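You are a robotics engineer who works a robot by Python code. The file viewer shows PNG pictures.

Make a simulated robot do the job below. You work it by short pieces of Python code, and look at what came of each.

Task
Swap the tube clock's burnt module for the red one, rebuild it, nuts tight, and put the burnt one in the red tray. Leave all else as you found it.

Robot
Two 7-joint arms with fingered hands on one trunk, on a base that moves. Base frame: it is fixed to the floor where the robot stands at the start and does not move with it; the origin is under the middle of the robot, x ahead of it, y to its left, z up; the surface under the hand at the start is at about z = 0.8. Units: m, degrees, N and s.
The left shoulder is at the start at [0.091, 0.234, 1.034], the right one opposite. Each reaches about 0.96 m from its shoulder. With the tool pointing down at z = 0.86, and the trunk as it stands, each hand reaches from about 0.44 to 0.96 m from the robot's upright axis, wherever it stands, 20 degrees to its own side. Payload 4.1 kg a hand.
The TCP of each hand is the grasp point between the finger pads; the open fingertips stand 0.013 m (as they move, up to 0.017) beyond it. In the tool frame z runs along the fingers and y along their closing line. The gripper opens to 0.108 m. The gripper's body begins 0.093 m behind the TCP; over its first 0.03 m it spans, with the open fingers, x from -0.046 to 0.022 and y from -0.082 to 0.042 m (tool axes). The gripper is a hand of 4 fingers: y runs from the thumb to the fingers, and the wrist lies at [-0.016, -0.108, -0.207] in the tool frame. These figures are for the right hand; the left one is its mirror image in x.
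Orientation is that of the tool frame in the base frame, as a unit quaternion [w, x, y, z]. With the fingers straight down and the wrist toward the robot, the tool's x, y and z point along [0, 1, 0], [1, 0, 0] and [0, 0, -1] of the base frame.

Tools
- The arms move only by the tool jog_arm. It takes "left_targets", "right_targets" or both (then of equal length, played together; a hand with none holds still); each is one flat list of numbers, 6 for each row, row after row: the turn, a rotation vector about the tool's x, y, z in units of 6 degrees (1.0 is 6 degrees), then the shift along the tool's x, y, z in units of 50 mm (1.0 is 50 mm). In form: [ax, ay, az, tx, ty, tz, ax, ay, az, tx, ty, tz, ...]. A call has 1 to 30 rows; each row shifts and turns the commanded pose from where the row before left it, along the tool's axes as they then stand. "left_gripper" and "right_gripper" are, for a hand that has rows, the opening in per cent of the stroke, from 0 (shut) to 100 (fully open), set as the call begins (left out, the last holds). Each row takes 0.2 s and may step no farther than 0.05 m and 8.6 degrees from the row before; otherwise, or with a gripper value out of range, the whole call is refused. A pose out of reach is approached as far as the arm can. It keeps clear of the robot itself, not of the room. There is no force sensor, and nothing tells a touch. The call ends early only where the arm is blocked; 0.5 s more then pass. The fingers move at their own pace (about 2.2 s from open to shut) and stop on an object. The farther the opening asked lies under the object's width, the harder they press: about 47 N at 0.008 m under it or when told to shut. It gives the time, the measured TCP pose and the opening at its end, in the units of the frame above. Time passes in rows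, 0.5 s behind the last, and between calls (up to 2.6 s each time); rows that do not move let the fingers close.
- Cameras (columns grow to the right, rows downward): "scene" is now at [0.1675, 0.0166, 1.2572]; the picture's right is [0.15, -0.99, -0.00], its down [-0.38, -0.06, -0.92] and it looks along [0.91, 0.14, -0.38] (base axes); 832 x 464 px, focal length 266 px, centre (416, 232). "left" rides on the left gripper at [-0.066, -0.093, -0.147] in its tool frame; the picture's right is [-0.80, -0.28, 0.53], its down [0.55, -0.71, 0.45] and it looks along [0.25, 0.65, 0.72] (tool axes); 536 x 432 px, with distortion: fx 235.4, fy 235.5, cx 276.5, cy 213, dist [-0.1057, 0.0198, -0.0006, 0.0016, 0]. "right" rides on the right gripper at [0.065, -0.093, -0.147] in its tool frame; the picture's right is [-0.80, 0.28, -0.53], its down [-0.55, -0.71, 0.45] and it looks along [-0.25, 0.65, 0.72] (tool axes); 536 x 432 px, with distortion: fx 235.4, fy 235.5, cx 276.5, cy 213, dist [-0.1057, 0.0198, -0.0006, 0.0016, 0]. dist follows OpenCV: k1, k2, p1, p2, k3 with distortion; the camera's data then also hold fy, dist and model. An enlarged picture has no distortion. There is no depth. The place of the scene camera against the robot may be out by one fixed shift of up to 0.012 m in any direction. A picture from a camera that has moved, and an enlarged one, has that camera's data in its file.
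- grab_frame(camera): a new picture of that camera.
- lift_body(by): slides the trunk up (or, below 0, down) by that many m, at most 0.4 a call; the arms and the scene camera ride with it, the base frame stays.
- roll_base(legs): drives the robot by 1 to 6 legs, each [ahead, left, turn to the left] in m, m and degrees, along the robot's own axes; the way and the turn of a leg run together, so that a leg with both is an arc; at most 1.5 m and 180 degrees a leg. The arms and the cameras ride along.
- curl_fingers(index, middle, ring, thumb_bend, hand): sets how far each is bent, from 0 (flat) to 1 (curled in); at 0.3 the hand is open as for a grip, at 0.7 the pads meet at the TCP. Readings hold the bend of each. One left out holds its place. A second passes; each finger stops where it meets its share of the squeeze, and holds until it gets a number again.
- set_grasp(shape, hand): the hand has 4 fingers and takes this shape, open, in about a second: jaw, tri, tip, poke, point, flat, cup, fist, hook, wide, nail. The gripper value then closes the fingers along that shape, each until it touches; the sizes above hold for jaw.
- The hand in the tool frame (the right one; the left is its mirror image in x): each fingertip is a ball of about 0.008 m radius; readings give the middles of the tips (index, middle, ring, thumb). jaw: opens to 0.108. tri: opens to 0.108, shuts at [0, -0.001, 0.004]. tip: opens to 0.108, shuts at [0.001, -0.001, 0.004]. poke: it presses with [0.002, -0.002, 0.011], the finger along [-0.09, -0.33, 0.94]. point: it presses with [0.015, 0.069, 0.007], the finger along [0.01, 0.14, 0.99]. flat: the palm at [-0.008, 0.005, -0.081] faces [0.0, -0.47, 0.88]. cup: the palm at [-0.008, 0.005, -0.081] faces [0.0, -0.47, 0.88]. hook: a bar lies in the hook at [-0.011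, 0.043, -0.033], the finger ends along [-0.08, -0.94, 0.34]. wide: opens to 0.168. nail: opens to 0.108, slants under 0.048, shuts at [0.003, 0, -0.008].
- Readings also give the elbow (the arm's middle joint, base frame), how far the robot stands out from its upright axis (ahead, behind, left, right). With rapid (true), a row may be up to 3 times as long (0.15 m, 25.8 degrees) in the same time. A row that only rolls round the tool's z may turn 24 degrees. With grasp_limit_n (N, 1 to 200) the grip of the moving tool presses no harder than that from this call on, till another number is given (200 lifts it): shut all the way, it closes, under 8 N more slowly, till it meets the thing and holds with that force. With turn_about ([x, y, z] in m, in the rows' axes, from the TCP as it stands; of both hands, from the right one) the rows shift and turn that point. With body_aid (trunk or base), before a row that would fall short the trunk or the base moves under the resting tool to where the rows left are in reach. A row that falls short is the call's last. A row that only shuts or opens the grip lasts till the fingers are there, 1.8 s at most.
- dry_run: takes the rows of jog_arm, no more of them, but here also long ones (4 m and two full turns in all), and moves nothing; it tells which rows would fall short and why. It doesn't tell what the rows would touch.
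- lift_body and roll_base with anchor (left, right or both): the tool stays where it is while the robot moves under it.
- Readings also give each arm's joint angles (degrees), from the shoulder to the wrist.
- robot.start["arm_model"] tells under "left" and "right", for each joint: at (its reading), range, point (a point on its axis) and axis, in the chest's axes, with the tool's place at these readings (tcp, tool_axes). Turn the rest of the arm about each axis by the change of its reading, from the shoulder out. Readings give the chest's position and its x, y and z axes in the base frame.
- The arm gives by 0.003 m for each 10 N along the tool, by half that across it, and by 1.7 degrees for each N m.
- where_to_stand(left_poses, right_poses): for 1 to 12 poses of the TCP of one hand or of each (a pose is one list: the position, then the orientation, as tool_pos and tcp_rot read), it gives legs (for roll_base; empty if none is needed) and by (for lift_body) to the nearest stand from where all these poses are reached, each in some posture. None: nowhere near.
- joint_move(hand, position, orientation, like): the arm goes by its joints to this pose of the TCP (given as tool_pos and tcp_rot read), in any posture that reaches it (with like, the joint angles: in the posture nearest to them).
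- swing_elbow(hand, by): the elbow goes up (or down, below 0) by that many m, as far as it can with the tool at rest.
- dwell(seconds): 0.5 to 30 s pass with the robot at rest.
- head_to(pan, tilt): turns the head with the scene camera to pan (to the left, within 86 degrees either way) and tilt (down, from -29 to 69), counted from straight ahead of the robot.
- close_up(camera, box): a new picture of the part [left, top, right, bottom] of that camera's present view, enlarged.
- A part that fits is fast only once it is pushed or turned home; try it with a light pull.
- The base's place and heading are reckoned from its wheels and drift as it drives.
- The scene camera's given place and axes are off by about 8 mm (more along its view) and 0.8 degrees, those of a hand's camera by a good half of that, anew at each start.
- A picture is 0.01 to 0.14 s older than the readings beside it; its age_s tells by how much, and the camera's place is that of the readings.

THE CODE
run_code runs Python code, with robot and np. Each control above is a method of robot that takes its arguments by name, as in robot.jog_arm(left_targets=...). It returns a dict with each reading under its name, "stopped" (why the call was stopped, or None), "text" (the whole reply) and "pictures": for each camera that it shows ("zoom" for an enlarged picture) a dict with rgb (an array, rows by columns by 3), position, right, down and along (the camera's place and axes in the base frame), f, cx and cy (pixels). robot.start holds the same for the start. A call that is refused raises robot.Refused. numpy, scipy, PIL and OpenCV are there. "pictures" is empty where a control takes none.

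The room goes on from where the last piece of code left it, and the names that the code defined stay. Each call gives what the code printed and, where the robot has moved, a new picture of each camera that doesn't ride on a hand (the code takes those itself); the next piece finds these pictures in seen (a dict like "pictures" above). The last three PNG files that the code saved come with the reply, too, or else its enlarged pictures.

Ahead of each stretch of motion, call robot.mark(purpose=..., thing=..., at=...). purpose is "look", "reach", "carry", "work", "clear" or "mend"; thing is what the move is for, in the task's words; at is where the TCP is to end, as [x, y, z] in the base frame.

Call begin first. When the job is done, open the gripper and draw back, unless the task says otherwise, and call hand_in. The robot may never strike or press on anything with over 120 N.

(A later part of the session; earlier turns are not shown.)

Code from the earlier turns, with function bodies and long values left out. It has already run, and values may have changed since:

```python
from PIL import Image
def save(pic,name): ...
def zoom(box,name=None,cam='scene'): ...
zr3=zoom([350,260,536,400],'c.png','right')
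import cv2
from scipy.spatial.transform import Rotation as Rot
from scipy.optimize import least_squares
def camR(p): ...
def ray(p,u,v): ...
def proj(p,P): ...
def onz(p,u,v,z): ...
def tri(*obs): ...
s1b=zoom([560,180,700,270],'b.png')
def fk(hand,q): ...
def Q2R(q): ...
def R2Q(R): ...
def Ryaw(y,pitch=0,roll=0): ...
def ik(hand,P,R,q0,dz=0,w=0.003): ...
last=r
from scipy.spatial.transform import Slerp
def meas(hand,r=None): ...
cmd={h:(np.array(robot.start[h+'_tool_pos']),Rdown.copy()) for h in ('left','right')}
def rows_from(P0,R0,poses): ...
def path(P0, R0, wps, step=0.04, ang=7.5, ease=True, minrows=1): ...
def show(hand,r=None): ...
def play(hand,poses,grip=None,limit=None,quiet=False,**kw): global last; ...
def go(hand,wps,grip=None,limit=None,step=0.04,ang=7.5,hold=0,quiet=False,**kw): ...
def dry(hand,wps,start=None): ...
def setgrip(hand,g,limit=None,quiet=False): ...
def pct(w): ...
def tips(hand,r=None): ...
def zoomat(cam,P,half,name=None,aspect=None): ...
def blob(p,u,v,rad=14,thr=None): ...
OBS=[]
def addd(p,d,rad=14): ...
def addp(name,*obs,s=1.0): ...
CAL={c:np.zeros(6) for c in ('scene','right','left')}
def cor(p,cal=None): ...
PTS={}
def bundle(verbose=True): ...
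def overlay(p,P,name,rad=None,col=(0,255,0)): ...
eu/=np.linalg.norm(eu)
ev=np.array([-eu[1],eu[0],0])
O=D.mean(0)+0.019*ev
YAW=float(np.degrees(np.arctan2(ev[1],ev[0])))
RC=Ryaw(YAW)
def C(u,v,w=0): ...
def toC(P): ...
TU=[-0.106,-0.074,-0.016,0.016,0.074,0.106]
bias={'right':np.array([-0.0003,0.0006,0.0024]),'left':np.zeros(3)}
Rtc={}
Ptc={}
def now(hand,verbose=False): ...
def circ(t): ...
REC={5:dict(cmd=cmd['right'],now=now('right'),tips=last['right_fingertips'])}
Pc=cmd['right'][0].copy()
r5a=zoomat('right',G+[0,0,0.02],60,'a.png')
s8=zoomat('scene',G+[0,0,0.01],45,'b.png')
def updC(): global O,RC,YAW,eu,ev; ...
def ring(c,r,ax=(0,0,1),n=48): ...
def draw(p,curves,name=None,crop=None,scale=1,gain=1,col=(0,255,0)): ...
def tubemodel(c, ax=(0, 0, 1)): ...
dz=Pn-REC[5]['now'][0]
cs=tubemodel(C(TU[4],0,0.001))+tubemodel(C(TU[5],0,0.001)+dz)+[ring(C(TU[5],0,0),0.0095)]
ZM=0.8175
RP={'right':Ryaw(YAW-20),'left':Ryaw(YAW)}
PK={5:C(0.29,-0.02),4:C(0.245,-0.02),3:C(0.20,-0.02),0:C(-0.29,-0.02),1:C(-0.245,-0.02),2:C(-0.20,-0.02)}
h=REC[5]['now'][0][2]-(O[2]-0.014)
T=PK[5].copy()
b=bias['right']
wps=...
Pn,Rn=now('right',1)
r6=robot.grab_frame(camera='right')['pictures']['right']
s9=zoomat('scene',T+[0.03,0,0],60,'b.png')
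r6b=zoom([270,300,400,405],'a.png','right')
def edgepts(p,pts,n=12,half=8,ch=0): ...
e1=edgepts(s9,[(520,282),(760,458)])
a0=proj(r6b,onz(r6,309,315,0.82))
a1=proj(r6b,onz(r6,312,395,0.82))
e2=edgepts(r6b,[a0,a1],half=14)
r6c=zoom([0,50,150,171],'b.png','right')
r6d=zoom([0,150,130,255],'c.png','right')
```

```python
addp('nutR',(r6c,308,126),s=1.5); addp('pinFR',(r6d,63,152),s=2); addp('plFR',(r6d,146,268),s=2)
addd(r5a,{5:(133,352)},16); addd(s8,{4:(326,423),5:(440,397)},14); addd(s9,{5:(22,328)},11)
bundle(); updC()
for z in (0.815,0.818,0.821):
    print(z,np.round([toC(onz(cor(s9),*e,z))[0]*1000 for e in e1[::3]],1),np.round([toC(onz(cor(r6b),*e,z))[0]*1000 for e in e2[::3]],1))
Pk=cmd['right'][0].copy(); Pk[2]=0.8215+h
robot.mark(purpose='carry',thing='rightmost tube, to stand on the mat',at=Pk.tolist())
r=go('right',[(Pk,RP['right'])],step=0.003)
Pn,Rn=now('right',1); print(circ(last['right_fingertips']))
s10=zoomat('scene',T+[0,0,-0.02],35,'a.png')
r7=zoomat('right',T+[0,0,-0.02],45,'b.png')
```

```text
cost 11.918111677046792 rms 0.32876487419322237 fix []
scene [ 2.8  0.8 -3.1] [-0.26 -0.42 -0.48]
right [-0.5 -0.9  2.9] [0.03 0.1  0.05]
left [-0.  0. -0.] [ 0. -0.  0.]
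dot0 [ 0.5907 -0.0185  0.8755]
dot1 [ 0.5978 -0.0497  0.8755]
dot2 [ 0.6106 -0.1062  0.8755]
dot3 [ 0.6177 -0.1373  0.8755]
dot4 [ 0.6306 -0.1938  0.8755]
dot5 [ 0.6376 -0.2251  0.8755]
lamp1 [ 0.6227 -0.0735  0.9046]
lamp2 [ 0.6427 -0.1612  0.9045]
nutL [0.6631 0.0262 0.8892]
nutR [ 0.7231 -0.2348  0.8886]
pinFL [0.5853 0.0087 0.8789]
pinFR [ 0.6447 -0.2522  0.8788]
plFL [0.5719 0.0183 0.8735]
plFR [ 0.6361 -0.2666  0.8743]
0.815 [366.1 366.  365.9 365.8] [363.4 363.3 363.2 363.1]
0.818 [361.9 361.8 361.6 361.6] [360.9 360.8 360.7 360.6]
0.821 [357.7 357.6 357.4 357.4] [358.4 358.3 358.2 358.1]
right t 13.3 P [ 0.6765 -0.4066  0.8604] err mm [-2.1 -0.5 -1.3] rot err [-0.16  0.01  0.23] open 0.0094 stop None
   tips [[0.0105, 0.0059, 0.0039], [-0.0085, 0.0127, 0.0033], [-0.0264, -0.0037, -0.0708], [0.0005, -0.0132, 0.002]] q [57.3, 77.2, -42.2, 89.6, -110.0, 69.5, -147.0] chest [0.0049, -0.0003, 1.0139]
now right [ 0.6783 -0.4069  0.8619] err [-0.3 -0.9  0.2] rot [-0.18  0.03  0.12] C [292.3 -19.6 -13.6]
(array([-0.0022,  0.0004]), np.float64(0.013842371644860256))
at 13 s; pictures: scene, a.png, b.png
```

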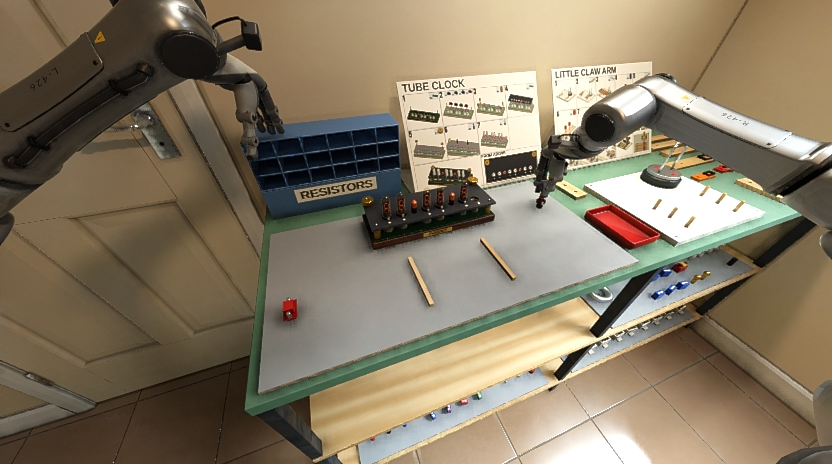

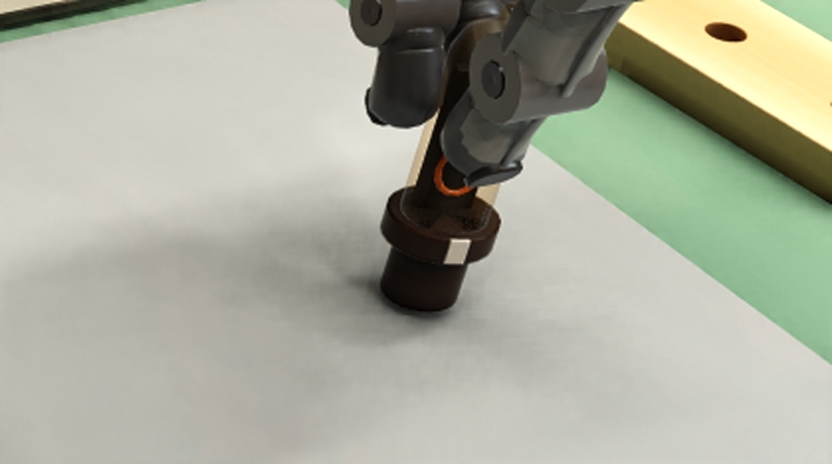

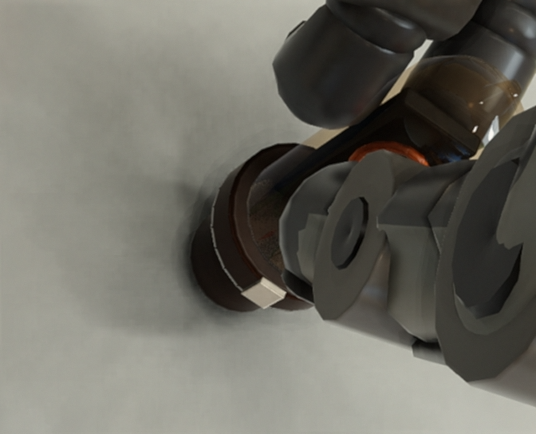

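```python
def keypos(p,guess,rad=25):
    return blob(p,*guess,rad)
k0=blob(r7,264,293,28); k0n=((k0[0]-r7['cx'])/r7['f'],(k0[1]-r7['cy'])/r7['f'])
ks0=blob(s10,457,251,16)
Pk[2]-=0.0025
r=go('right',[(Pk,RP['right'])],step=0.003)
Pn,Rn=now('right',1); print(circ(last['right_fingertips']))
s11=zoomat('scene',T+[0,0,-0.02],35,'a.png')
r8=zoomat('right',T+[0,0,-0.0225],45,'b.png')
k1=blob(r8,264,293,28); print(k0n,((k1[0]-r8['cx'])/r8['f'],(k1[1]-r8['cy'])/r8['f']))
ks1=blob(s11,457,255,16)
print(tri((cor(r7),*k0),(cor(s10),*ks0)),tri((cor(r8),*k1),(cor(s11),*ks1)))
```

```text
right t 14.0 P [ 0.6767 -0.407   0.8602] err mm [-1.9 -0.9  1. ] rot err [-0.16  0.01  0.23] open 0.0094 stop None
   tips [[0.0105, 0.0059, 0.0039], [-0.0085, 0.0127, 0.0033], [-0.0264, -0.0037, -0.0708], [0.0005, -0.0132, 0.002]] q [57.1, 77.3, -42.3, 89.6, -110.0, 69.3, -147.0] chest [0.0045, -0.0002, 1.0139]
now right [ 0.6787 -0.4063  0.8597] err [ 0.1 -0.2  0.5] rot [-0.07 -0.07  0.13] C [291.7 -19.1 -15.8]
(array([-0.0022,  0.0004]), np.float64(0.013842371644860256))
(np.float64(-0.07758221144110447), np.float64(0.2922169839086446)) (np.float64(-0.07804529719538167), np.float64(0.29122315465184834))
(array([ 0.6678, -0.4069,  0.8379]), [0.0001, 0.0001]) (array([ 0.667 , -0.4057,  0.8379]), [0.0007, 0.0007])
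at 14 s; pictures: scene, a.png, b.png
```

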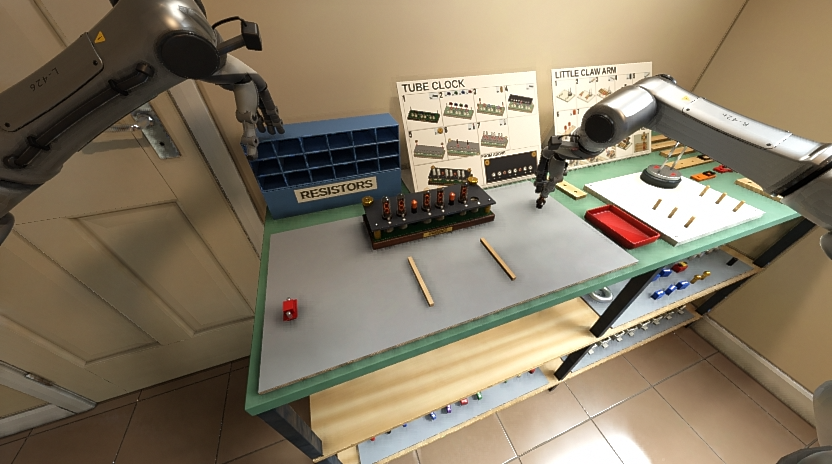

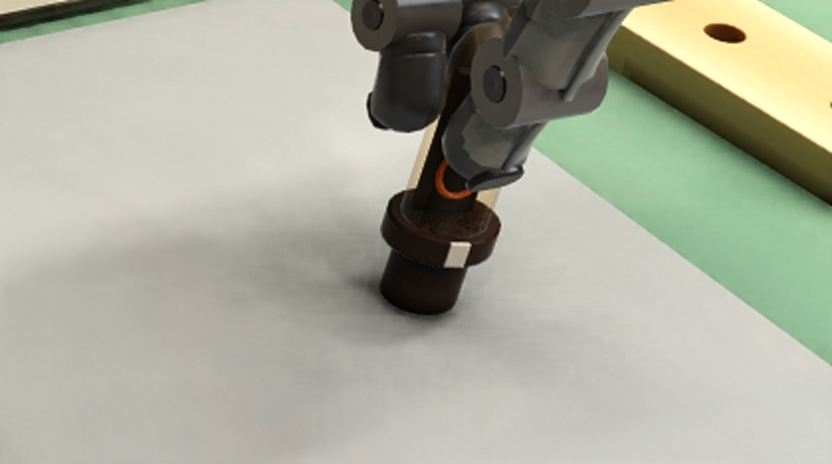

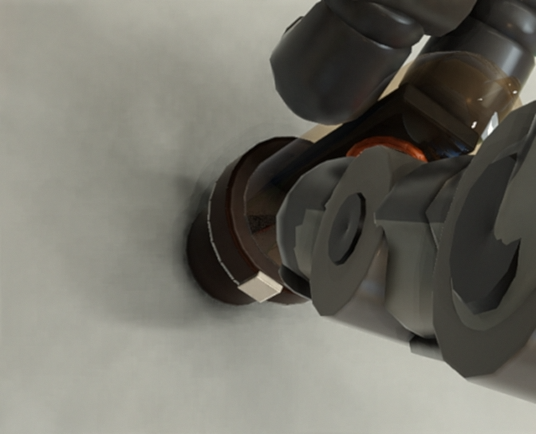

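```python
ZM=0.820
REC[5]['park']=cmd['right']; REC[5]['parknow']=(Pn,Rn)
robot.mark(purpose='clear',thing='rightmost tube',at=(Pk+[0,0,0.06]).tolist())
setgrip('right',pct(0.034),quiet=True)
bias['right']=np.array([-0.0006,0.0,0.0008])
b=bias['right']
G=C(TU[4]+0.002,0,0.028)
robot.mark(purpose='reach',thing='second tube from the right',at=G.tolist())
r=go('right',[(Pk+[0,0,0.055],RP['right'],0.02),(np.r_[Pk[:2]*0.6+G[:2]*0.4,0.955],Ryaw(YAW-12)),(G+[0,0,0.05]-b,RC),(G-b,RC,0.018)])
now('right',1)
s12=zoomat('scene',T+[0,0,-0.01],35,'a.png')
r9=zoomat('right',G,60,'b.png')
```

```text
right t 19.0 P [ 0.6477 -0.1918  0.9036] err mm [-2.4 -0.1  0.9] rot err [-0.14 -0.18  0.11] open 0.0363 stop None
   tips [[0.0094, 0.0239, 0.0041], [-0.0089, 0.0249, 0.0043], [-0.028, -0.0081, -0.0603], [-0.0019, -0.0248, 0.0038]] q [70.7, 62.4, -45.7, 100.4, -110.6, 79.0, -142.1] chest [0.0057, -0.0003, 1.0135]
now right [ 0.6499 -0.1901  0.9058] err [-0.3  1.5  3.1] rot [-0.11 -0.22 -0.12] C [74.6  0.7 30.3]
at 19 s; pictures: scene, a.png, b.png
```

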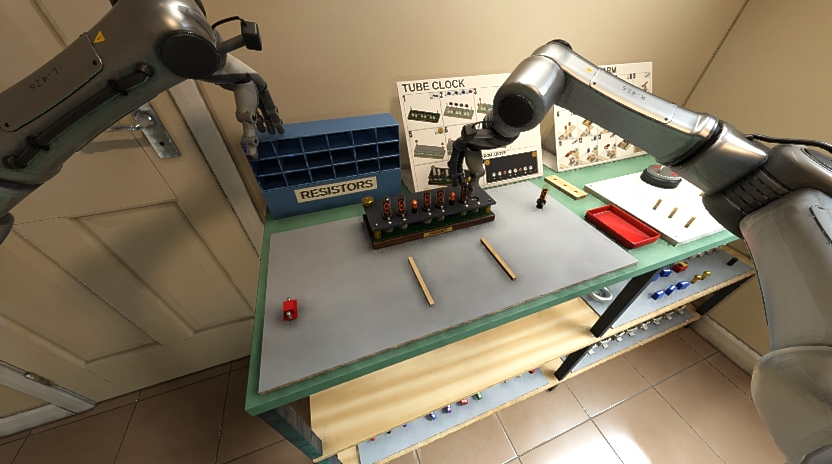

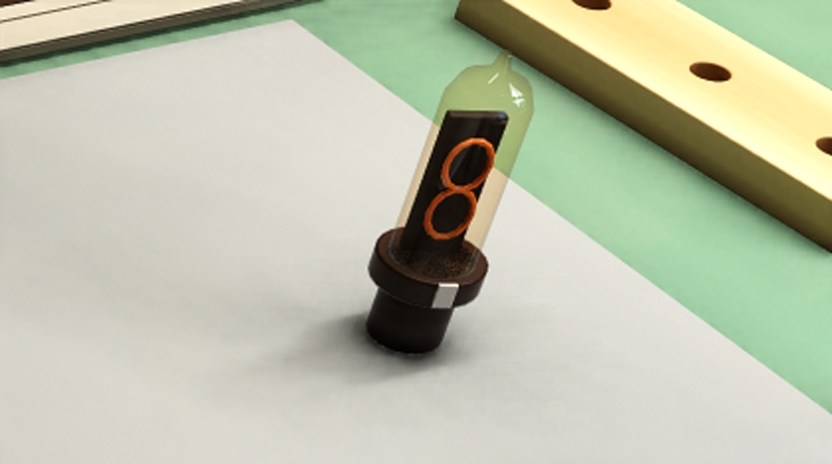

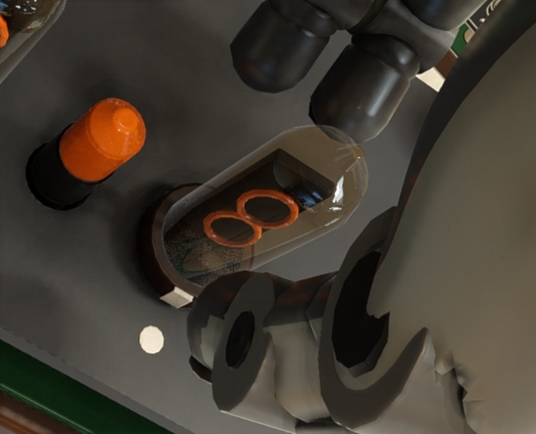

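```python
def finddots(cam,which=range(6),P3=None,add=False,tol=0.006):
    full=robot.grab_frame(camera=cam)['pictures'][cam]; full['cam']=cam; H,W=full['rgb'].shape[:2]; out=[]
    z=None
    for i in which:
        X=PTS['dot%d'%i] if P3 is None else P3[i]
        q=cor(full); dep=(X-q['position'])@q['along']
        if dep<0.03: continue
        xy=((X-q['position'])@camR(q))[:2]/dep
        if np.linalg.norm(xy)>1.6: continue
        u,v=proj(q,X)
        if not(8<u<W-8 and 8<v<H-8): continue
        half=44 if cam!='scene' else 69
        hv=half*H/W; uu=np.clip(u,half,W-half); vv=np.clip(v,hv,H-hv)
        z=zoom([uu-half,vv-hv,uu+half,vv+hv],None,cam); z['cam']=cam; q=cor(z)
        u,v=proj(q,X); rg=proj(q,ring(X,0.0024)); area=cv2.contourArea(rg.astype(np.float32))
        g=z['rgb'].astype(float).min(2); rad=int(tol*q['f']/dep+np.sqrt(area))
        x0,y0=max(0,int(u-rad)),max(0,int(v-rad)); s=g[y0:int(v+rad),x0:int(u+rad)]
        if s.size<25: continue
        best=None
        for t in (110,90,130,70):
            n,lab,st,cen=cv2.connectedComponentsWithStats((s>t).astype(np.uint8))
            for k in range(1,n):
                ar=st[k,4]/area; d=np.hypot(cen[k,0]+x0-u,cen[k,1]+y0-v)*dep/q['f']
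                bw,bh=np.ptp(rg,axis=0)
                if 0.7<ar<1.45 and d<tol and abs(st[k,2]/bw-1)<0.25 and abs(st[k,3]/bh-1)<0.3 and (best is None or d<best[0]): best=(d,cen[k]+[x0,y0],ar)
            if best: break
        if best:
            uv=blob(z,*best[1],int(max(bw,bh)*0.5+5)); out.append((z,i,uv,X))
            if add: OBS.append((z,'dot%d'%i,uv[0],uv[1],0.5))
    return out
def locate(hand,verbose=True,add=False):
    ds=finddots(hand,add=add); P,R=now(hand)
    if len(ds)<2: print('few dots',len(ds)); return P,R
    def f(x):
        r=[]
        for z,i,uv,X in ds:
            q=cor(z); dR=Rot.from_rotvec(x[3:]).as_matrix()
            q['position']=P+x[:3]+dR@(q['position']-P)
            for k in ('right','down','along'): q[k]=dR@q[k]
            r+=list((proj(q,X)-uv)/0.7)
        return np.r_[r,x[:3]/0.001,x[3:]/0.002]
    s=least_squares(f,np.zeros(6),x_scale=0.001,loss='soft_l1',f_scale=2)
    P2=P+s.x[:3]; R2=Rot.from_rotvec(s.x[3:]).as_matrix()@R
    if verbose: print('locate',hand,[d[1] for d in ds],'corr',np.round(s.x[:3]*1000,1),np.round(np.degrees(s.x[3:]),2),'res',np.round(np.abs(s.fun[:-6]).max(),1),'C',np.round(toC(P2)*1000,1),'vs cmd',np.round((P2-cmd[hand][0])*1000,1))
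    return P2,R2
locate('right',add=True)
print([(d[1],np.round(np.array(d[2])-proj(cor(d[0]),d[3]),1)) for d in finddots('scene')])
```

```text
locate right [0, 1, 2, 3, 4] corr [-0.8 -0.9 -0.9] [0.01 0.   0.06] res 0.3 C [75.2 -0.3 29.3] vs cmd [-1.   0.7  2.1]
[(0, array([ 0.2, -0. ])), (1, array([0.2, 0. ])), (2, array([ 0.1, -0. ])), (3, array([0.1, 0. ])), (4, array([ 0., -0.])), (5, array([-0.4, -0.1]))]
at 19 s; pictures: 123_zoom.png, 124_zoom.png, 125_zoom.png
```

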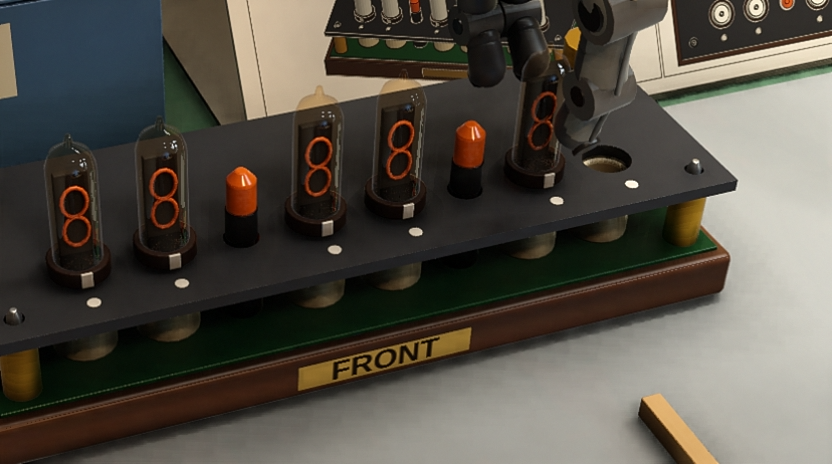

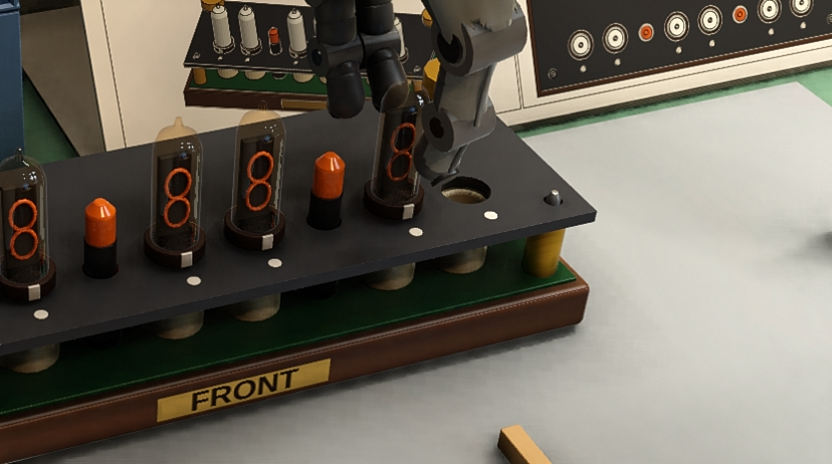

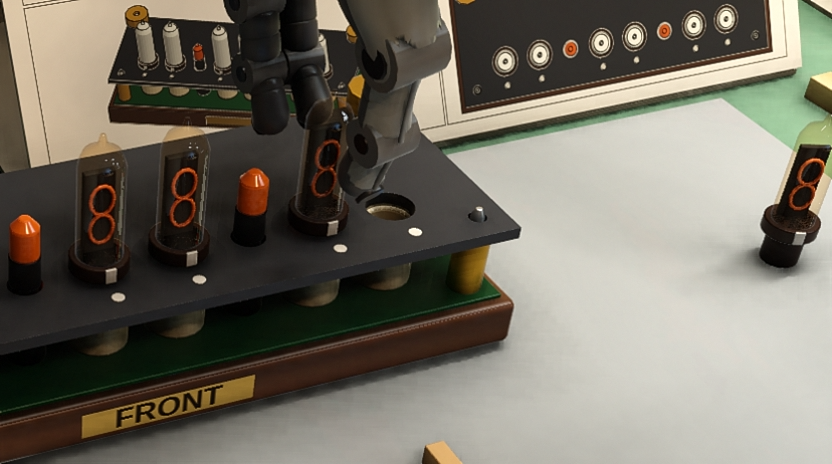

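```python
def combo(pics,name='a.png',h=380):
    ims=[p['rgb'] if isinstance(p,dict) else p for p in pics]
    ims=[cv2.resize(i,(int(i.shape[1]*h/i.shape[0]),h),interpolation=cv2.INTER_AREA) for i in ims]
    Image.fromarray(np.hstack(ims)).save(name)
def mid(p,w=500):
    W=p['rgb'].shape[1]; return p['rgb'][:,(W-w)//2:(W+w)//2]
def pull(hand,i,lift=0.048):
    r=setgrip(hand,0,limit=20,quiet=True)
    P,R=locate(hand); print('tips',r[hand+'_fingertips'],circ(r[hand+'_fingertips']))
    REC[i]=dict(cmd=cmd[hand],now=(P,R),tips=r[hand+'_fingertips'],hand=hand)
    Pc,Rc=cmd[hand]
    robot.mark(purpose='work',thing='pull tube %d out of its socket'%(i+1),at=(Pc+[0,0,lift]).tolist())
    r=go(hand,[(Pc+[0,0,0.009],Rc,0.0045),(Pc+[0,0,lift],Rc,0.013)],quiet=True)
    P2,R2=locate(hand); print('tips',r[hand+'_fingertips'],circ(r[hand+'_fingertips']))
    c=C(TU[i],0,0.001)+P2-P
    a=zoomat(hand,c,50); s=zoomat('scene',c,45)
    cs=tubemodel(c)[1:3]
    combo([draw(a,cs,gain=1.5),draw(s,cs,crop=(216,0,616,464),gain=1.5)],h=434)
    REC[i]['held']=(a,s,P2,R2)
pull('right',4)
```

```text
locate right [0, 1, 2, 3, 4, 5] corr [-0.8 -0.8 -0.9] [0.01 0.   0.04] res 0.4 C [75.4  0.2 29.6] vs cmd [-0.6  0.7  2.4]
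tips [[0.0089, 0.0106, 0.0041], [-0.0097, 0.0123, 0.0041], [-0.028, -0.0081, -0.0603], [-0.0002, -0.0163, 0.0036]] (array([-0.0015, -0.0009]), np.float64(0.01549435118787807))
locate right [0, 1, 2, 3, 4, 5] corr [-0.7 -0.8 -0.2] [-0.09 -0.01  0.06] res 0.4 C [76.9 -0.9 76.3] vs cmd [-1.3 -1.1  1.1]
tips [[0.0091, 0.008, 0.0036], [-0.0108, 0.0108, 0.0034], [-0.0269, -0.0038, -0.071], [-0.0006, -0.014, 0.0014]] (array([-0.0022, -0.0002]), np.float64(0.013933197354076119))
at 23 s; pictures: scene, a.png
```

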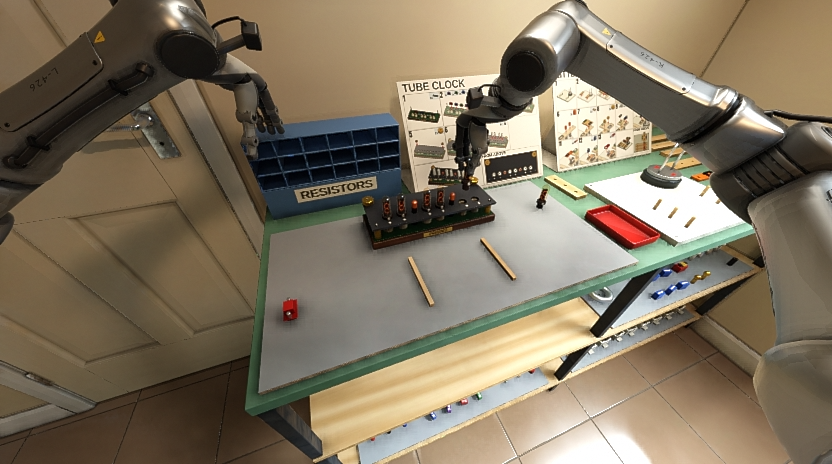

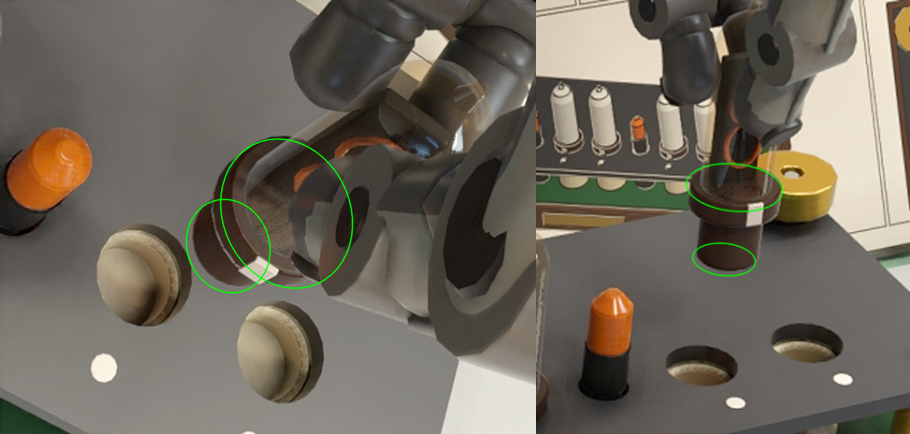

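```python
DIM=dict(rp=0.008,rc=0.012,hp=0.015,hc=0.006)
def chroma(p):
    a=cv2.GaussianBlur(p['rgb'].astype(np.float32),(0,0),1.0); return (a[...,0]-a[...,1])/(a[...,0]+a[...,1]+10)
def tubepts(x,dim=None):
    d=dim or DIM; c=x[:3]; ax=np.array([x[3],x[4],1.]); ax/=np.linalg.norm(ax)
    def cyl(z0,z1,r):
        return np.vstack([ring(c+z*ax,r,ax,72)[:-1] for z in (z0,z1)])
    return cyl(0,d['hp'],d['rp']),cyl(d['hp'],d['hp']+d['hc'],d['rc'])
def silh(q,x,dim=None):
    A,B=tubepts(x,dim); a,b=proj(q,A),proj(q,B); out=[]
    ha=cv2.convexHull(a.astype(np.float32),returnPoints=False)[:,0]; hb=cv2.convexHull(b.astype(np.float32),returnPoints=False)[:,0]
    for k,(uv,hh,oth) in enumerate(((a,ha,b[hb]),(b,hb,a[ha]))):
        cen=uv.mean(0)
        for i,j in zip(hh,np.roll(hh,-1)):
            L=np.linalg.norm(uv[j]-uv[i]); n=np.array([uv[j][1]-uv[i][1],uv[i][0]-uv[j][0]])/L
            if n@(uv[i]-cen)<0: n=-n
            m=max(1,int(L/3.5))
            for t in (np.arange(m)+0.5)/m:
                pt=uv[i]*(1-t)+uv[j]*t
                if cv2.pointPolygonTest(oth.astype(np.float32),(float(pt[0]),float(pt[1])),True)<-3: out.append((k,i,j,t,n,pt))
    return out
def fittube(pics,x0,grip=None,fitdim=False,rads=(14,8,5,4)):
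    x=np.array(x0,float); chs=[chroma(p) for p,q in pics]; dim=dict(DIM); kk=list(DIM)
    for rad in rads:
        M=[]
        for (p,q),ch in zip(pics,chs):
            S=silh(q,x,dim); s=np.arange(-rad-3,rad+3.01,0.5); m=[]
            for k,i,j,t,n,pt in S:
                xy=(pt-0.5+np.outer(s,n)).astype(np.float32); v=cv2.remap(ch,xy[:,0][None],xy[:,1][None],cv2.INTER_LINEAR,borderMode=cv2.BORDER_REPLICATE)[0]
                g=np.convolve(v,np.r_[-np.ones(5),0,np.ones(5)]/5,'valid'); ss=s[5:-5]; kx=np.argmax(g*np.exp(-(ss/rad)**2/3))
                if g[kx]>0.07 and 0<kx<len(g)-1 and v[kx]<0.36 and v[kx+10]<0.16: m.append((k,i,j,t,n,pt+n*ss[kx]))
            M.append(m)
        def f(y):
            d=dict(zip(kk,y[5:])) if fitdim else dim; AB=tubepts(y[:5],d); r=[]
            for (p,q),m in zip(pics,M):
                uv=[proj(q,AB[0]),proj(q,AB[1])]
                r+=[n@(uv[k][i]*(1-t)+uv[k][j]*t-e)/1.5 for k,i,j,t,n,e in m]
            r+=list((y[:3]-x0[:3])/0.01)+list((y[3:5]-x0[3:5])/0.1)
            if grip is not None: r+=list((y[:2]+y[3:5]*(grip[2]-y[2])-grip[:2])/0.0005)
            return np.array(r)
        y0=np.r_[x,[dim[k] for k in kk]] if fitdim else x
        s=least_squares(f,y0,x_scale=np.r_[[0.001]*3,0.02,0.02,[0.001]*(len(y0)-5)],loss='cauchy',f_scale=1)
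        x=s.x[:5]
        if fitdim: dim=dict(zip(kk,s.x[5:]))
    return x,dim,[len(m) for m in M],float(np.median(np.abs(s.fun))*1.5)
def corP(p,P2,R2,hand):
    # hand-camera data for a refined tool pose
    q=dict(p); Rc=R2@Rtc[hand]; q['position']=P2+R2@Ptc[hand]; q['right'],q['down'],q['along']=Rc.T; return cor(q)
def drawq(p,q,curves,**kw):
    z=dict(q); z['cam']='none'; z['rgb']=p['rgb']; return draw(z,curves,**kw)
CAL['none']=np.zeros(6)
def tm(x):
    ax=np.array([x[3],x[4],1.]); ax/=np.linalg.norm(ax); c=x[:3]
    return [ring(c,DIM['rp'],ax),ring(c+DIM['hp']*ax,DIM['rc'],ax),ring(c+(DIM['hp']+DIM['hc'])*ax,DIM['rc'],ax)]
a,s,P2,R2=REC[4]['held']; qa=corP(a,P2,R2,'right'); qs=cor(s)
x0=np.r_[C(TU[4],0,-0.014)+P2-REC[4]['now'][0],0,0]
for fd in (True,False):
    x,dim,n,res=fittube([(a,qa),(s,qs)],x0,fitdim=fd); print(np.round((x[:3]-x0[:3])*1000,2),np.degrees(x[3:]),dim,n,res,'tool',np.round((x[:3]-P2)@R2*1000,1))
    if fd: DIM.update(dim)
combo([drawq(a,qa,tm(x),gain=1.5),drawq(s,qs,tm(x),crop=(216,0,616,464),gain=1.5)],h=434)
```

```text
[-0.26 -0.55  1.5 ] [0.8385 1.1252] {'rp': np.float64(0.007537658074451177), 'rc': np.float64(0.010901220042945964), 'hp': np.float64(0.014547077238183553), 'hc': np.float64(0.006511477440226299)} [50, 69] 0.054929777961065386 tool [ 1.  -0.7 42.1]
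[-0.27 -0.55  1.52] [0.7567 1.1037] {'rp': np.float64(0.007537658074451177), 'rc': np.float64(0.010901220042945964), 'hp': np.float64(0.014547077238183553), 'hc': np.float64(0.006511477440226299)} [49, 69] 0.08353033215451237 tool [ 1.  -0.7 42. ]
at 23 s; pictures: a.png
```

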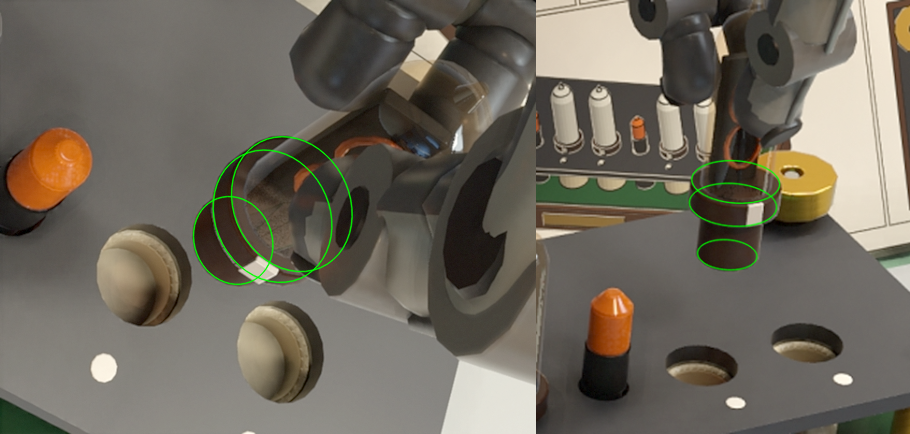

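```python
def heldtube(hand,xt,useloc=True,pic=True,extra=[]):
    # xt: plug bottom in the tool frame (guess)
    P2,R2=locate(hand) if useloc else now(hand)
    c=P2+R2@xt; a=zoomat(hand,c+[0,0,0.012],50); s=zoomat('scene',c+[0,0,0.012],45)
    qa=corP(a,P2,R2,hand); qs=cor(s)
    x,dim,n,res=fittube([(a,qa),(s,qs)],np.r_[c,0,0])
    t=(x[:3]-P2)@R2
    print('tube foot',x[:3],'C',np.round(toC(x[:3])*1000,1),'lean uv',np.round(np.degrees([np.r_[x[3:],0]@eu,np.r_[x[3:],0]@ev]),1),'tool',np.round(t*1000,1),n,round(res,2))
    if pic: combo([drawq(a,qa,tm(x)+extra,gain=1.5),drawq(s,qs,tm(x)+extra,crop=(216,0,616,464),gain=1.5)],h=400)
    return x,t,(a,qa,s,qs),(P2,R2)
def park(hand,i,xt,zb=0.0005):
    Pc,Rc=cmd[hand]; T=PK[i].copy(); T[2]=ZM+xt[2]+0.0005-zb-0.001
    Rm=Slerp([0,1],Rot.from_matrix([Rc,RP[hand]]))(0.6).as_matrix()
    robot.mark(purpose='carry',thing='tube %d, to stand on the mat'%(i+1),at=T.tolist())
    edge=C(np.sign(TU[i])*0.165,-0.01)
    go(hand,[(np.r_[edge[:2],Pc[2]],Rm),(np.r_[T[:2],0.925],RP[hand]),(T+[0,0,0.008],RP[hand],0.025),(T,RP[hand],0.004)])
    return heldtube(hand,xt,useloc=False)
xt=(x[:3]-P2)@R2; REC[4]['xt']=xt
o=park('right',4,xt)
```

```text
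right t 25.5 P [ 0.6671 -0.3619  0.8619] err mm [-0.8 -0.5  0.9] rot err [ 0.07 -0.25 -0.02] open 0.01 stop None
   tips [[0.01, 0.0082, 0.0032], [-0.0077, 0.0128, 0.0043], [-0.0269, -0.0038, -0.071], [-0.0006, -0.014, 0.0014]] q [60.3, 75.8, -44.3, 95.3, -112.5, 72.6, -139.3] chest [0.0044, -0.0011, 1.0102]
tube foot [ 0.6679 -0.3595  0.8183] C [243.8 -19.3 -57.2] lean uv [8.4 5.1] tool [ 2.7 -0.9 44.7] [38, 60] 0.49
at 26 s; pictures: scene, a.png
```

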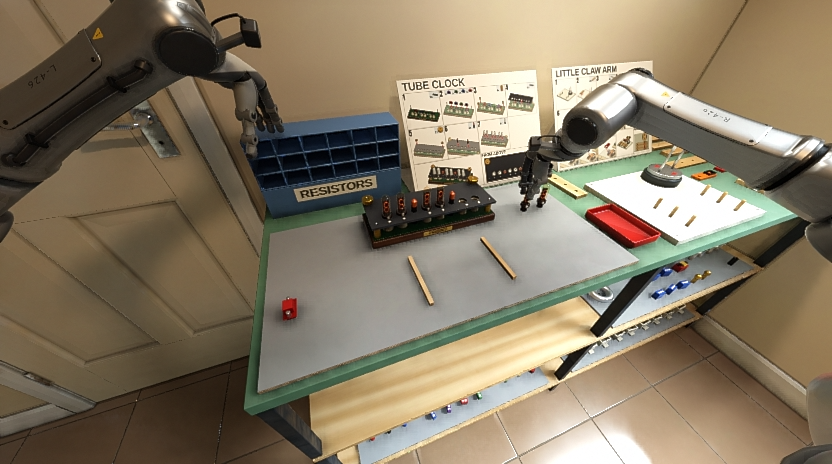

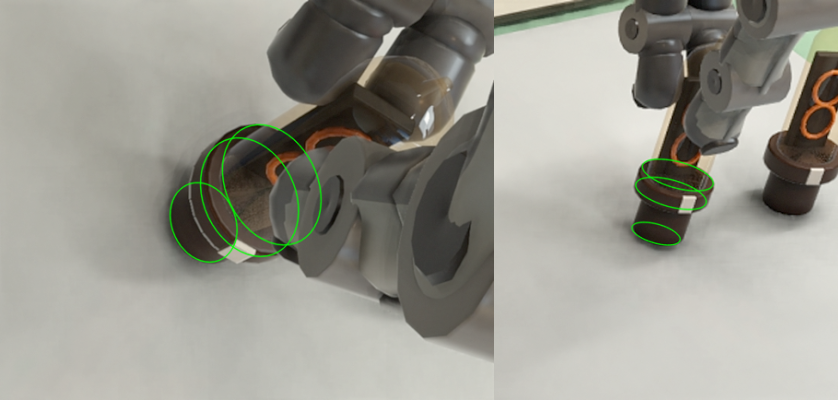

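```python
def fittube(pics,x0,grip=None,fitdim=False,rads=(14,8,5,4),tiltsig=0.1):
    x=np.array(x0,float); chs=[cv2.GaussianBlur(p['rgb'].astype(np.float32),(0,0),0.8) for p,q in pics]; dim=dict(DIM); kk=list(DIM)
    ch=lambda c:(c[...,0]-c[...,1])/(c[...,0]+c[...,1]+10)
    for rad in rads:
        M=[]
        for (p,q),im in zip(pics,chs):
            S=silh(q,x,dim); s=np.arange(-rad-5,rad+5.01,0.5); m=[]
            for k,i,j,t,n,pt in S:
                xy=(pt-0.5+np.outer(s,n)).astype(np.float32); v=cv2.remap(im,xy[:,0][None],xy[:,1][None],cv2.INTER_LINEAR,borderMode=cv2.BORDER_REPLICATE)[0]
                idx=np.arange(10,len(s)-10)
                cin=np.array([v[a-9:a-3].mean(0) for a in idx]); cout=np.array([v[a+4:a+10].mean(0) for a in idx])
                ok=(ch(cin)>0.08)&(cin.mean(1)<85)&(ch(cout)<0.13)&(ch(cin)-ch(cout)>0.05)
                g=np.linalg.norm(v[idx+2]-v[idx-2],axis=1)*ok*np.exp(-(s[idx]/rad)**2/3)
                a=np.argmax(g)
                if g[a]>8 and 0<a<len(g)-1 and g[a-1]>0 and g[a+1]>0: m.append((k,i,j,t,n,pt+n*s[idx[a]]))
            M.append(m)
        def f(y):
            d=dict(zip(kk,y[5:])) if fitdim else dim; AB=tubepts(y[:5],d); r=[]
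            for (p,q),m in zip(pics,M):
                uv=[proj(q,AB[0]),proj(q,AB[1])]
                r+=[n@(uv[k][i]*(1-t)+uv[k][j]*t-e)/1.5 for k,i,j,t,n,e in m]
            r+=list((y[:3]-x0[:3])/0.01)+list((y[3:5]-x0[3:5])/tiltsig)
            return np.array(r)
        y0=np.r_[x,[dim[k] for k in kk]] if fitdim else x
        s=least_squares(f,y0,x_scale=np.r_[[0.001]*3,0.02,0.02,[0.001]*(len(y0)-5)],loss='cauchy',f_scale=1)
        x=s.x[:5]
        if fitdim: dim=dict(zip(kk,s.x[5:]))
    return x,dim,[len(m) for m in M],float(np.median(np.abs(s.fun))*1.5)
DIM.update(rp=0.008,rc=0.0115,hp=0.015,hc=0.006)
a,s,P2,R2=REC[4]['held']; qa=corP(a,P2,R2,'right'); qs=cor(s)
x,dim,n,res=fittube([(a,qa),(s,qs)],x0,fitdim=True); print(np.round((x[:3]-x0[:3])*1000,2),np.degrees(x[3:]),dim,n,res,'tool',np.round((x[:3]-P2)@R2*1000,1))
a,qa,s,qs=o[2]; P2,R2=o[3]
x1=np.r_[P2+R2@xt,0,0]
x,dim,n,res=fittube([(a,qa),(s,qs)],x1,fitdim=True); print(x[:3],np.degrees(x[3:]),dim,n,res,'tool',np.round((x[:3]-P2)@R2*1000,1))
DIM.update(dim)
combo([drawq(a,qa,tm(x),gain=1.5),drawq(s,qs,tm(x),crop=(216,0,616,464),gain=1.5)],h=400)
```

```text
[-0.18 -0.55  1.26] [0.9723 0.8616] {'rp': np.float64(0.0077023864298867645), 'rc': np.float64(0.011185054157367737), 'hp': np.float64(0.014663649023655719), 'hc': np.float64(0.0055756682736684635)} [59, 78] 0.42744687642295737 tool [ 0.9 -0.6 42.3]
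[ 0.6681 -0.3602  0.8185] [ 2.5327 -2.1334] {'rp': np.float64(0.007861691444730022), 'rc': np.float64(0.011515665300875956), 'hp': np.float64(0.014773445139584488), 'hc': np.float64(0.00570169914931222)} [32, 77] 0.4212006786104879 tool [ 2.2 -0.5 44.5]
at 26 s; pictures: a.png
```

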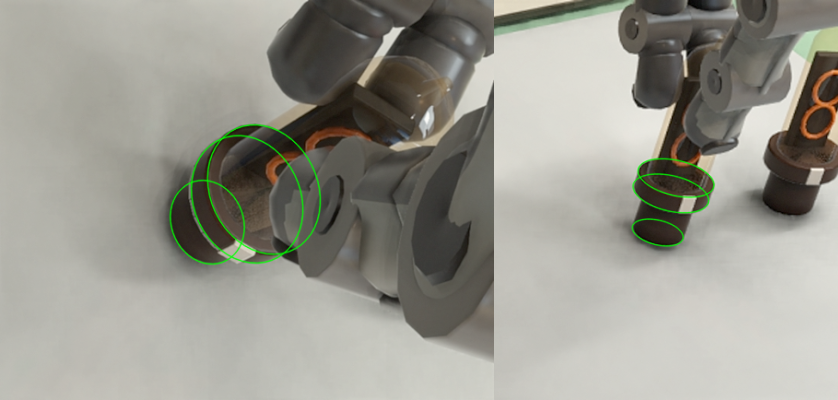

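```python
DIM.update(rp=0.0078,rc=0.0114,hp=0.0147,hc=0.0057)
def release_to(hand,i,j,du):
    REC[i]['park']=cmd[hand]; Pk,Rk=cmd[hand]
    robot.mark(purpose='clear',thing='tube %d'%(i+1),at=(Pk+[0,0,0.06]).tolist())
    setgrip(hand,pct(0.034),quiet=True)
    G=C(TU[j]+du,0,0.028); b=bias[hand]
    Rm=Slerp([0,1],Rot.from_matrix([Rk,RC]))(0.4).as_matrix()
    robot.mark(purpose='reach',thing='tube %d'%(j+1),at=G.tolist())
    go(hand,[(Pk+[0,0,0.055],Rk,0.02),(np.r_[C(np.sign(TU[j])*0.16,-0.01)[:2],0.955],Rm),(G+[0,0,0.052]-b,RC),(G-b,RC,0.018)])
    return locate(hand)
bias['right']=np.array([-0.0009,0.0004,0.0018])
P2,R2=release_to('right',4,3,0.0018)
combo([zoomat('right',C(TU[3],0,0.02),55),mid(zoomat('scene',PK[4]*[1,1,0]+[0,0,0.85],50),600)])
```

```text
right t 30.4 P [ 0.6373 -0.1326  0.9021] err mm [-0.2  2.7  0.4] rot err [ 0.16  0.02 -0.14] open 0.0344 stop None
   tips [[0.0099, 0.0256, 0.005], [-0.0095, 0.025, 0.0039], [-0.0271, -0.007, -0.0606], [-0.0017, -0.0257, 0.0026]] q [74.7, 56.9, -49.2, 102.5, -113.5, 81.6, -134.0] chest [0.0046, 0.001, 1.0156]
locate right [0, 1, 2, 3, 4, 5] corr [-0.8  0.5 -0.4] [-0.05 -0.01  0.11] res 0.6 C [17.   0.7 26.9] vs cmd [-0.4  1.4  0.7]
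at 30 s; pictures: scene, a.png
```

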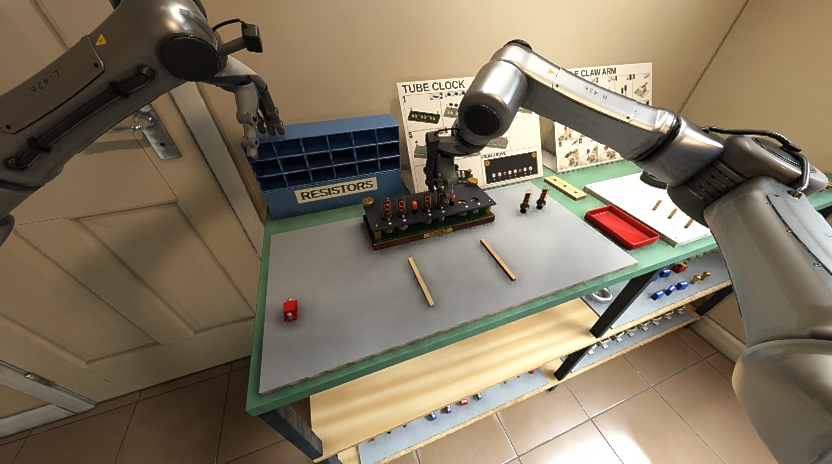

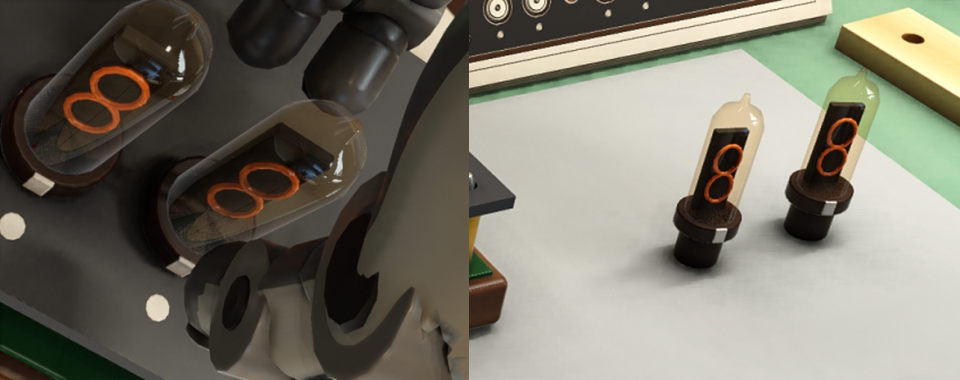

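```python
def pull(hand,i,lift=0.048):
    r=setgrip(hand,0,limit=20,quiet=True)
    P,R=locate(hand); print('tips',r[hand+'_fingertips'],circ(r[hand+'_fingertips']))
    REC[i]=dict(cmd=cmd[hand],now=(P,R),tips=r[hand+'_fingertips'],hand=hand)
    Pc,Rc=cmd[hand]
    robot.mark(purpose='work',thing='pull tube %d out of its socket'%(i+1),at=(Pc+[0,0,lift]).tolist())
    r=go(hand,[(Pc+[0,0,0.009],Rc,0.0045),(Pc+[0,0,lift],Rc,0.013)],quiet=True)
    print('tips',r[hand+'_fingertips'],circ(r[hand+'_fingertips']))
    xt0=(C(TU[i],0,-0.0135)-P)@R
    x,xt,pp,_=heldtube(hand,xt0); print('expected',np.round(xt0*1000,1))
    REC[i]['xt']=xt
    ok=np.linalg.norm(xt-xt0)<0.004 and np.degrees(np.linalg.norm(x[3:]))<5
    return ok,xt
ok,xt=pull('right',3)
if ok: o=park('right',3,xt)
```

```text
locate right [0, 1, 2, 3, 4, 5] corr [ 0.  -0.3 -1.9] [-0.01 -0.01  0.05] res 0.4 C [16.8  0.1 26.7] vs cmd [-1.   1.4  0.5]
tips [[0.0098, 0.0068, 0.0041], [-0.0092, 0.0118, 0.0047], [-0.0266, -0.0073, -0.067], [0.0001, -0.0152, 0.0027]] (array([-0.0024, -0.001 ]), np.float64(0.014458360761077942))
tips [[0.0098, 0.0068, 0.0041], [-0.0092, 0.0118, 0.0047], [-0.0278, -0.005, -0.0703], [0.0, -0.0134, 0.0032]] (array([-0.0021,  0.0001]), np.float64(0.013670860596057115))
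locate right [0, 1, 2, 3, 4, 5] corr [-1.   0.6 -1. ] [-0.02  0.    0.09] res 0.5 C [18.8  0.2 73.6] vs cmd [-0.5 -0.6 -0.6]
tube foot [ 0.636  -0.1347  0.9089] C [17.4 -0.5 33.4] lean uv [0.3 1.2] tool [ 1.2 -0.9 40.3] [59, 88] 0.4
expected [ 0.7 -0.2 40.2]
right t 37.3 P [ 0.6568 -0.3185  0.8594] err mm [-1.1 -1.   0.1] rot err [-0.15  0.17  0.23] open 0.0094 stop None
   tips [[0.0098, 0.0068, 0.0041], [-0.0092, 0.0118, 0.0047], [-0.0278, -0.005, -0.0703], [0.0, -0.0134, 0.0032]] q [61.8, 72.7, -46.2, 99.8, -115.9, 75.5, -132.5] chest [0.005, 0.0006, 1.0225]
tube foot [ 0.6558 -0.3171  0.8196] C [199.8 -21.7 -55.9] lean uv [4.8 4.9] tool [-0.1 -0.6 41. ] [33, 70] 0.52
at 37 s; pictures: scene, a.png
```

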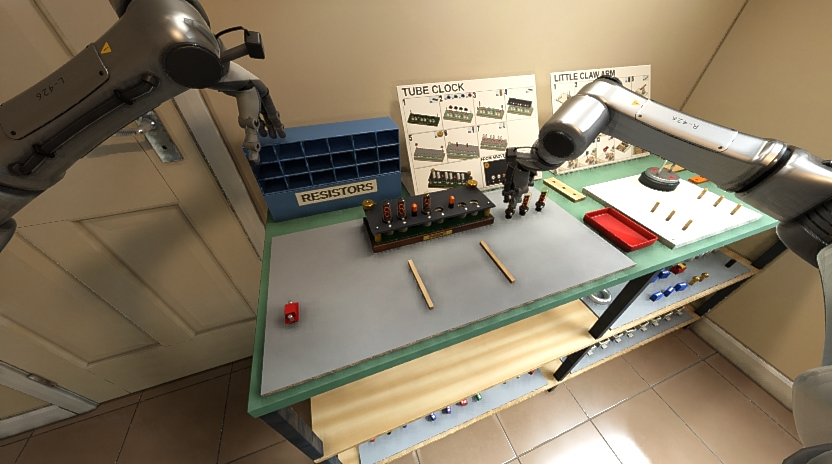

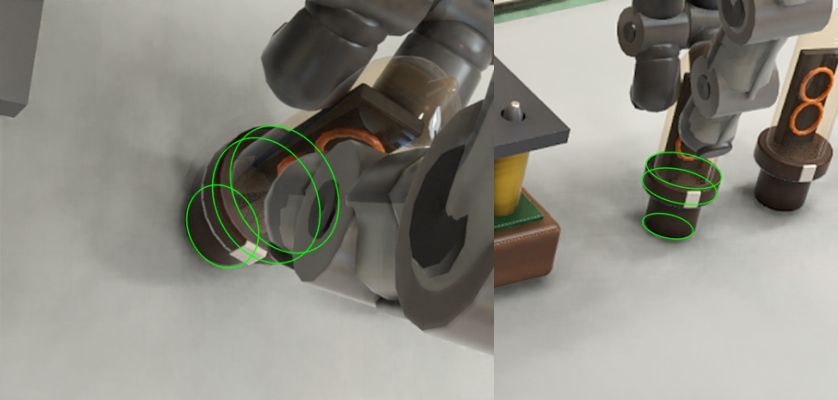

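```python
REC[3]['park']=cmd['right']; Pk,Rk=cmd['right']
robot.mark(purpose='clear',thing='tube 4',at=(Pk+[0,0,0.09]).tolist())
setgrip('right',pct(0.034),quiet=True)
go('right',[(Pk+[0,0,0.05],Rk,0.02),(Pk+[0.005,0,0.095],Rk)],quiet=True)
G=C(TU[0]-0.0015,0,0.028)
robot.mark(purpose='reach',thing='leftmost tube',at=G.tolist())
last=robot.set_grasp(shape='tri',hand='left')
l0=zoom([380,130,536,330],None,'left'); l0['cam']='left'
print(dry('left',[(G+[0,0,0.06],RC)]))
go('left',[(G+[0,0,0.06],RC)],grip=pct(0.036))
now('left',1)
L1=robot.grab_frame(camera='left')['pictures']['left']; L1['cam']='left'
ds=finddots('left',tol=0.009); print([(d[1],np.round(np.array(d[2])-proj(cor(d[0]),d[3]),1)) for d in ds])
l1=zoomat('left',C(TU[0],0.02,0.01),70)
combo([l0,l1],h=434)
```

```text
every row is in reach
left fingertips at the last pose, as now bent (base frame): [[0.669, -0.008, 0.962], [0.666, 0.011, 0.962], [0.594, 0.012, 1.021], [0.547, -0.019, 0.964]]
left t 43.6 P [ 0.6098 -0.0142  0.9685] err mm [ 0.9 -1.5  5. ] rot err [-0.18  0.14 -0.3 ] open 0.0348 stop None
   tips [[-0.0093, 0.0258, 0.0032], [0.01, 0.025, 0.0036], [0.0269, -0.0082, -0.0589], [0.0025, -0.0262, 0.0028]] q [98.9, 38.7, -72.3, 115.0, 69.5, -99.8, 106.9] chest [0.0043, -0.0011, 1.0233]
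now left [ 0.6103 -0.0131  0.9696] err [ 1.4 -0.4  6.1] rot [-0.2   0.15 -0.25] C [-106.8    1.3   94.1]
[(0, array([-7.2, 32.1])), (1, array([-7.7, 36.2])), (2, array([-7.8, 41.1])), (3, array([-7.5, 43.2])), (4, array([-6.6, 47.2]))]
at 44 s; pictures: scene, a.png
```

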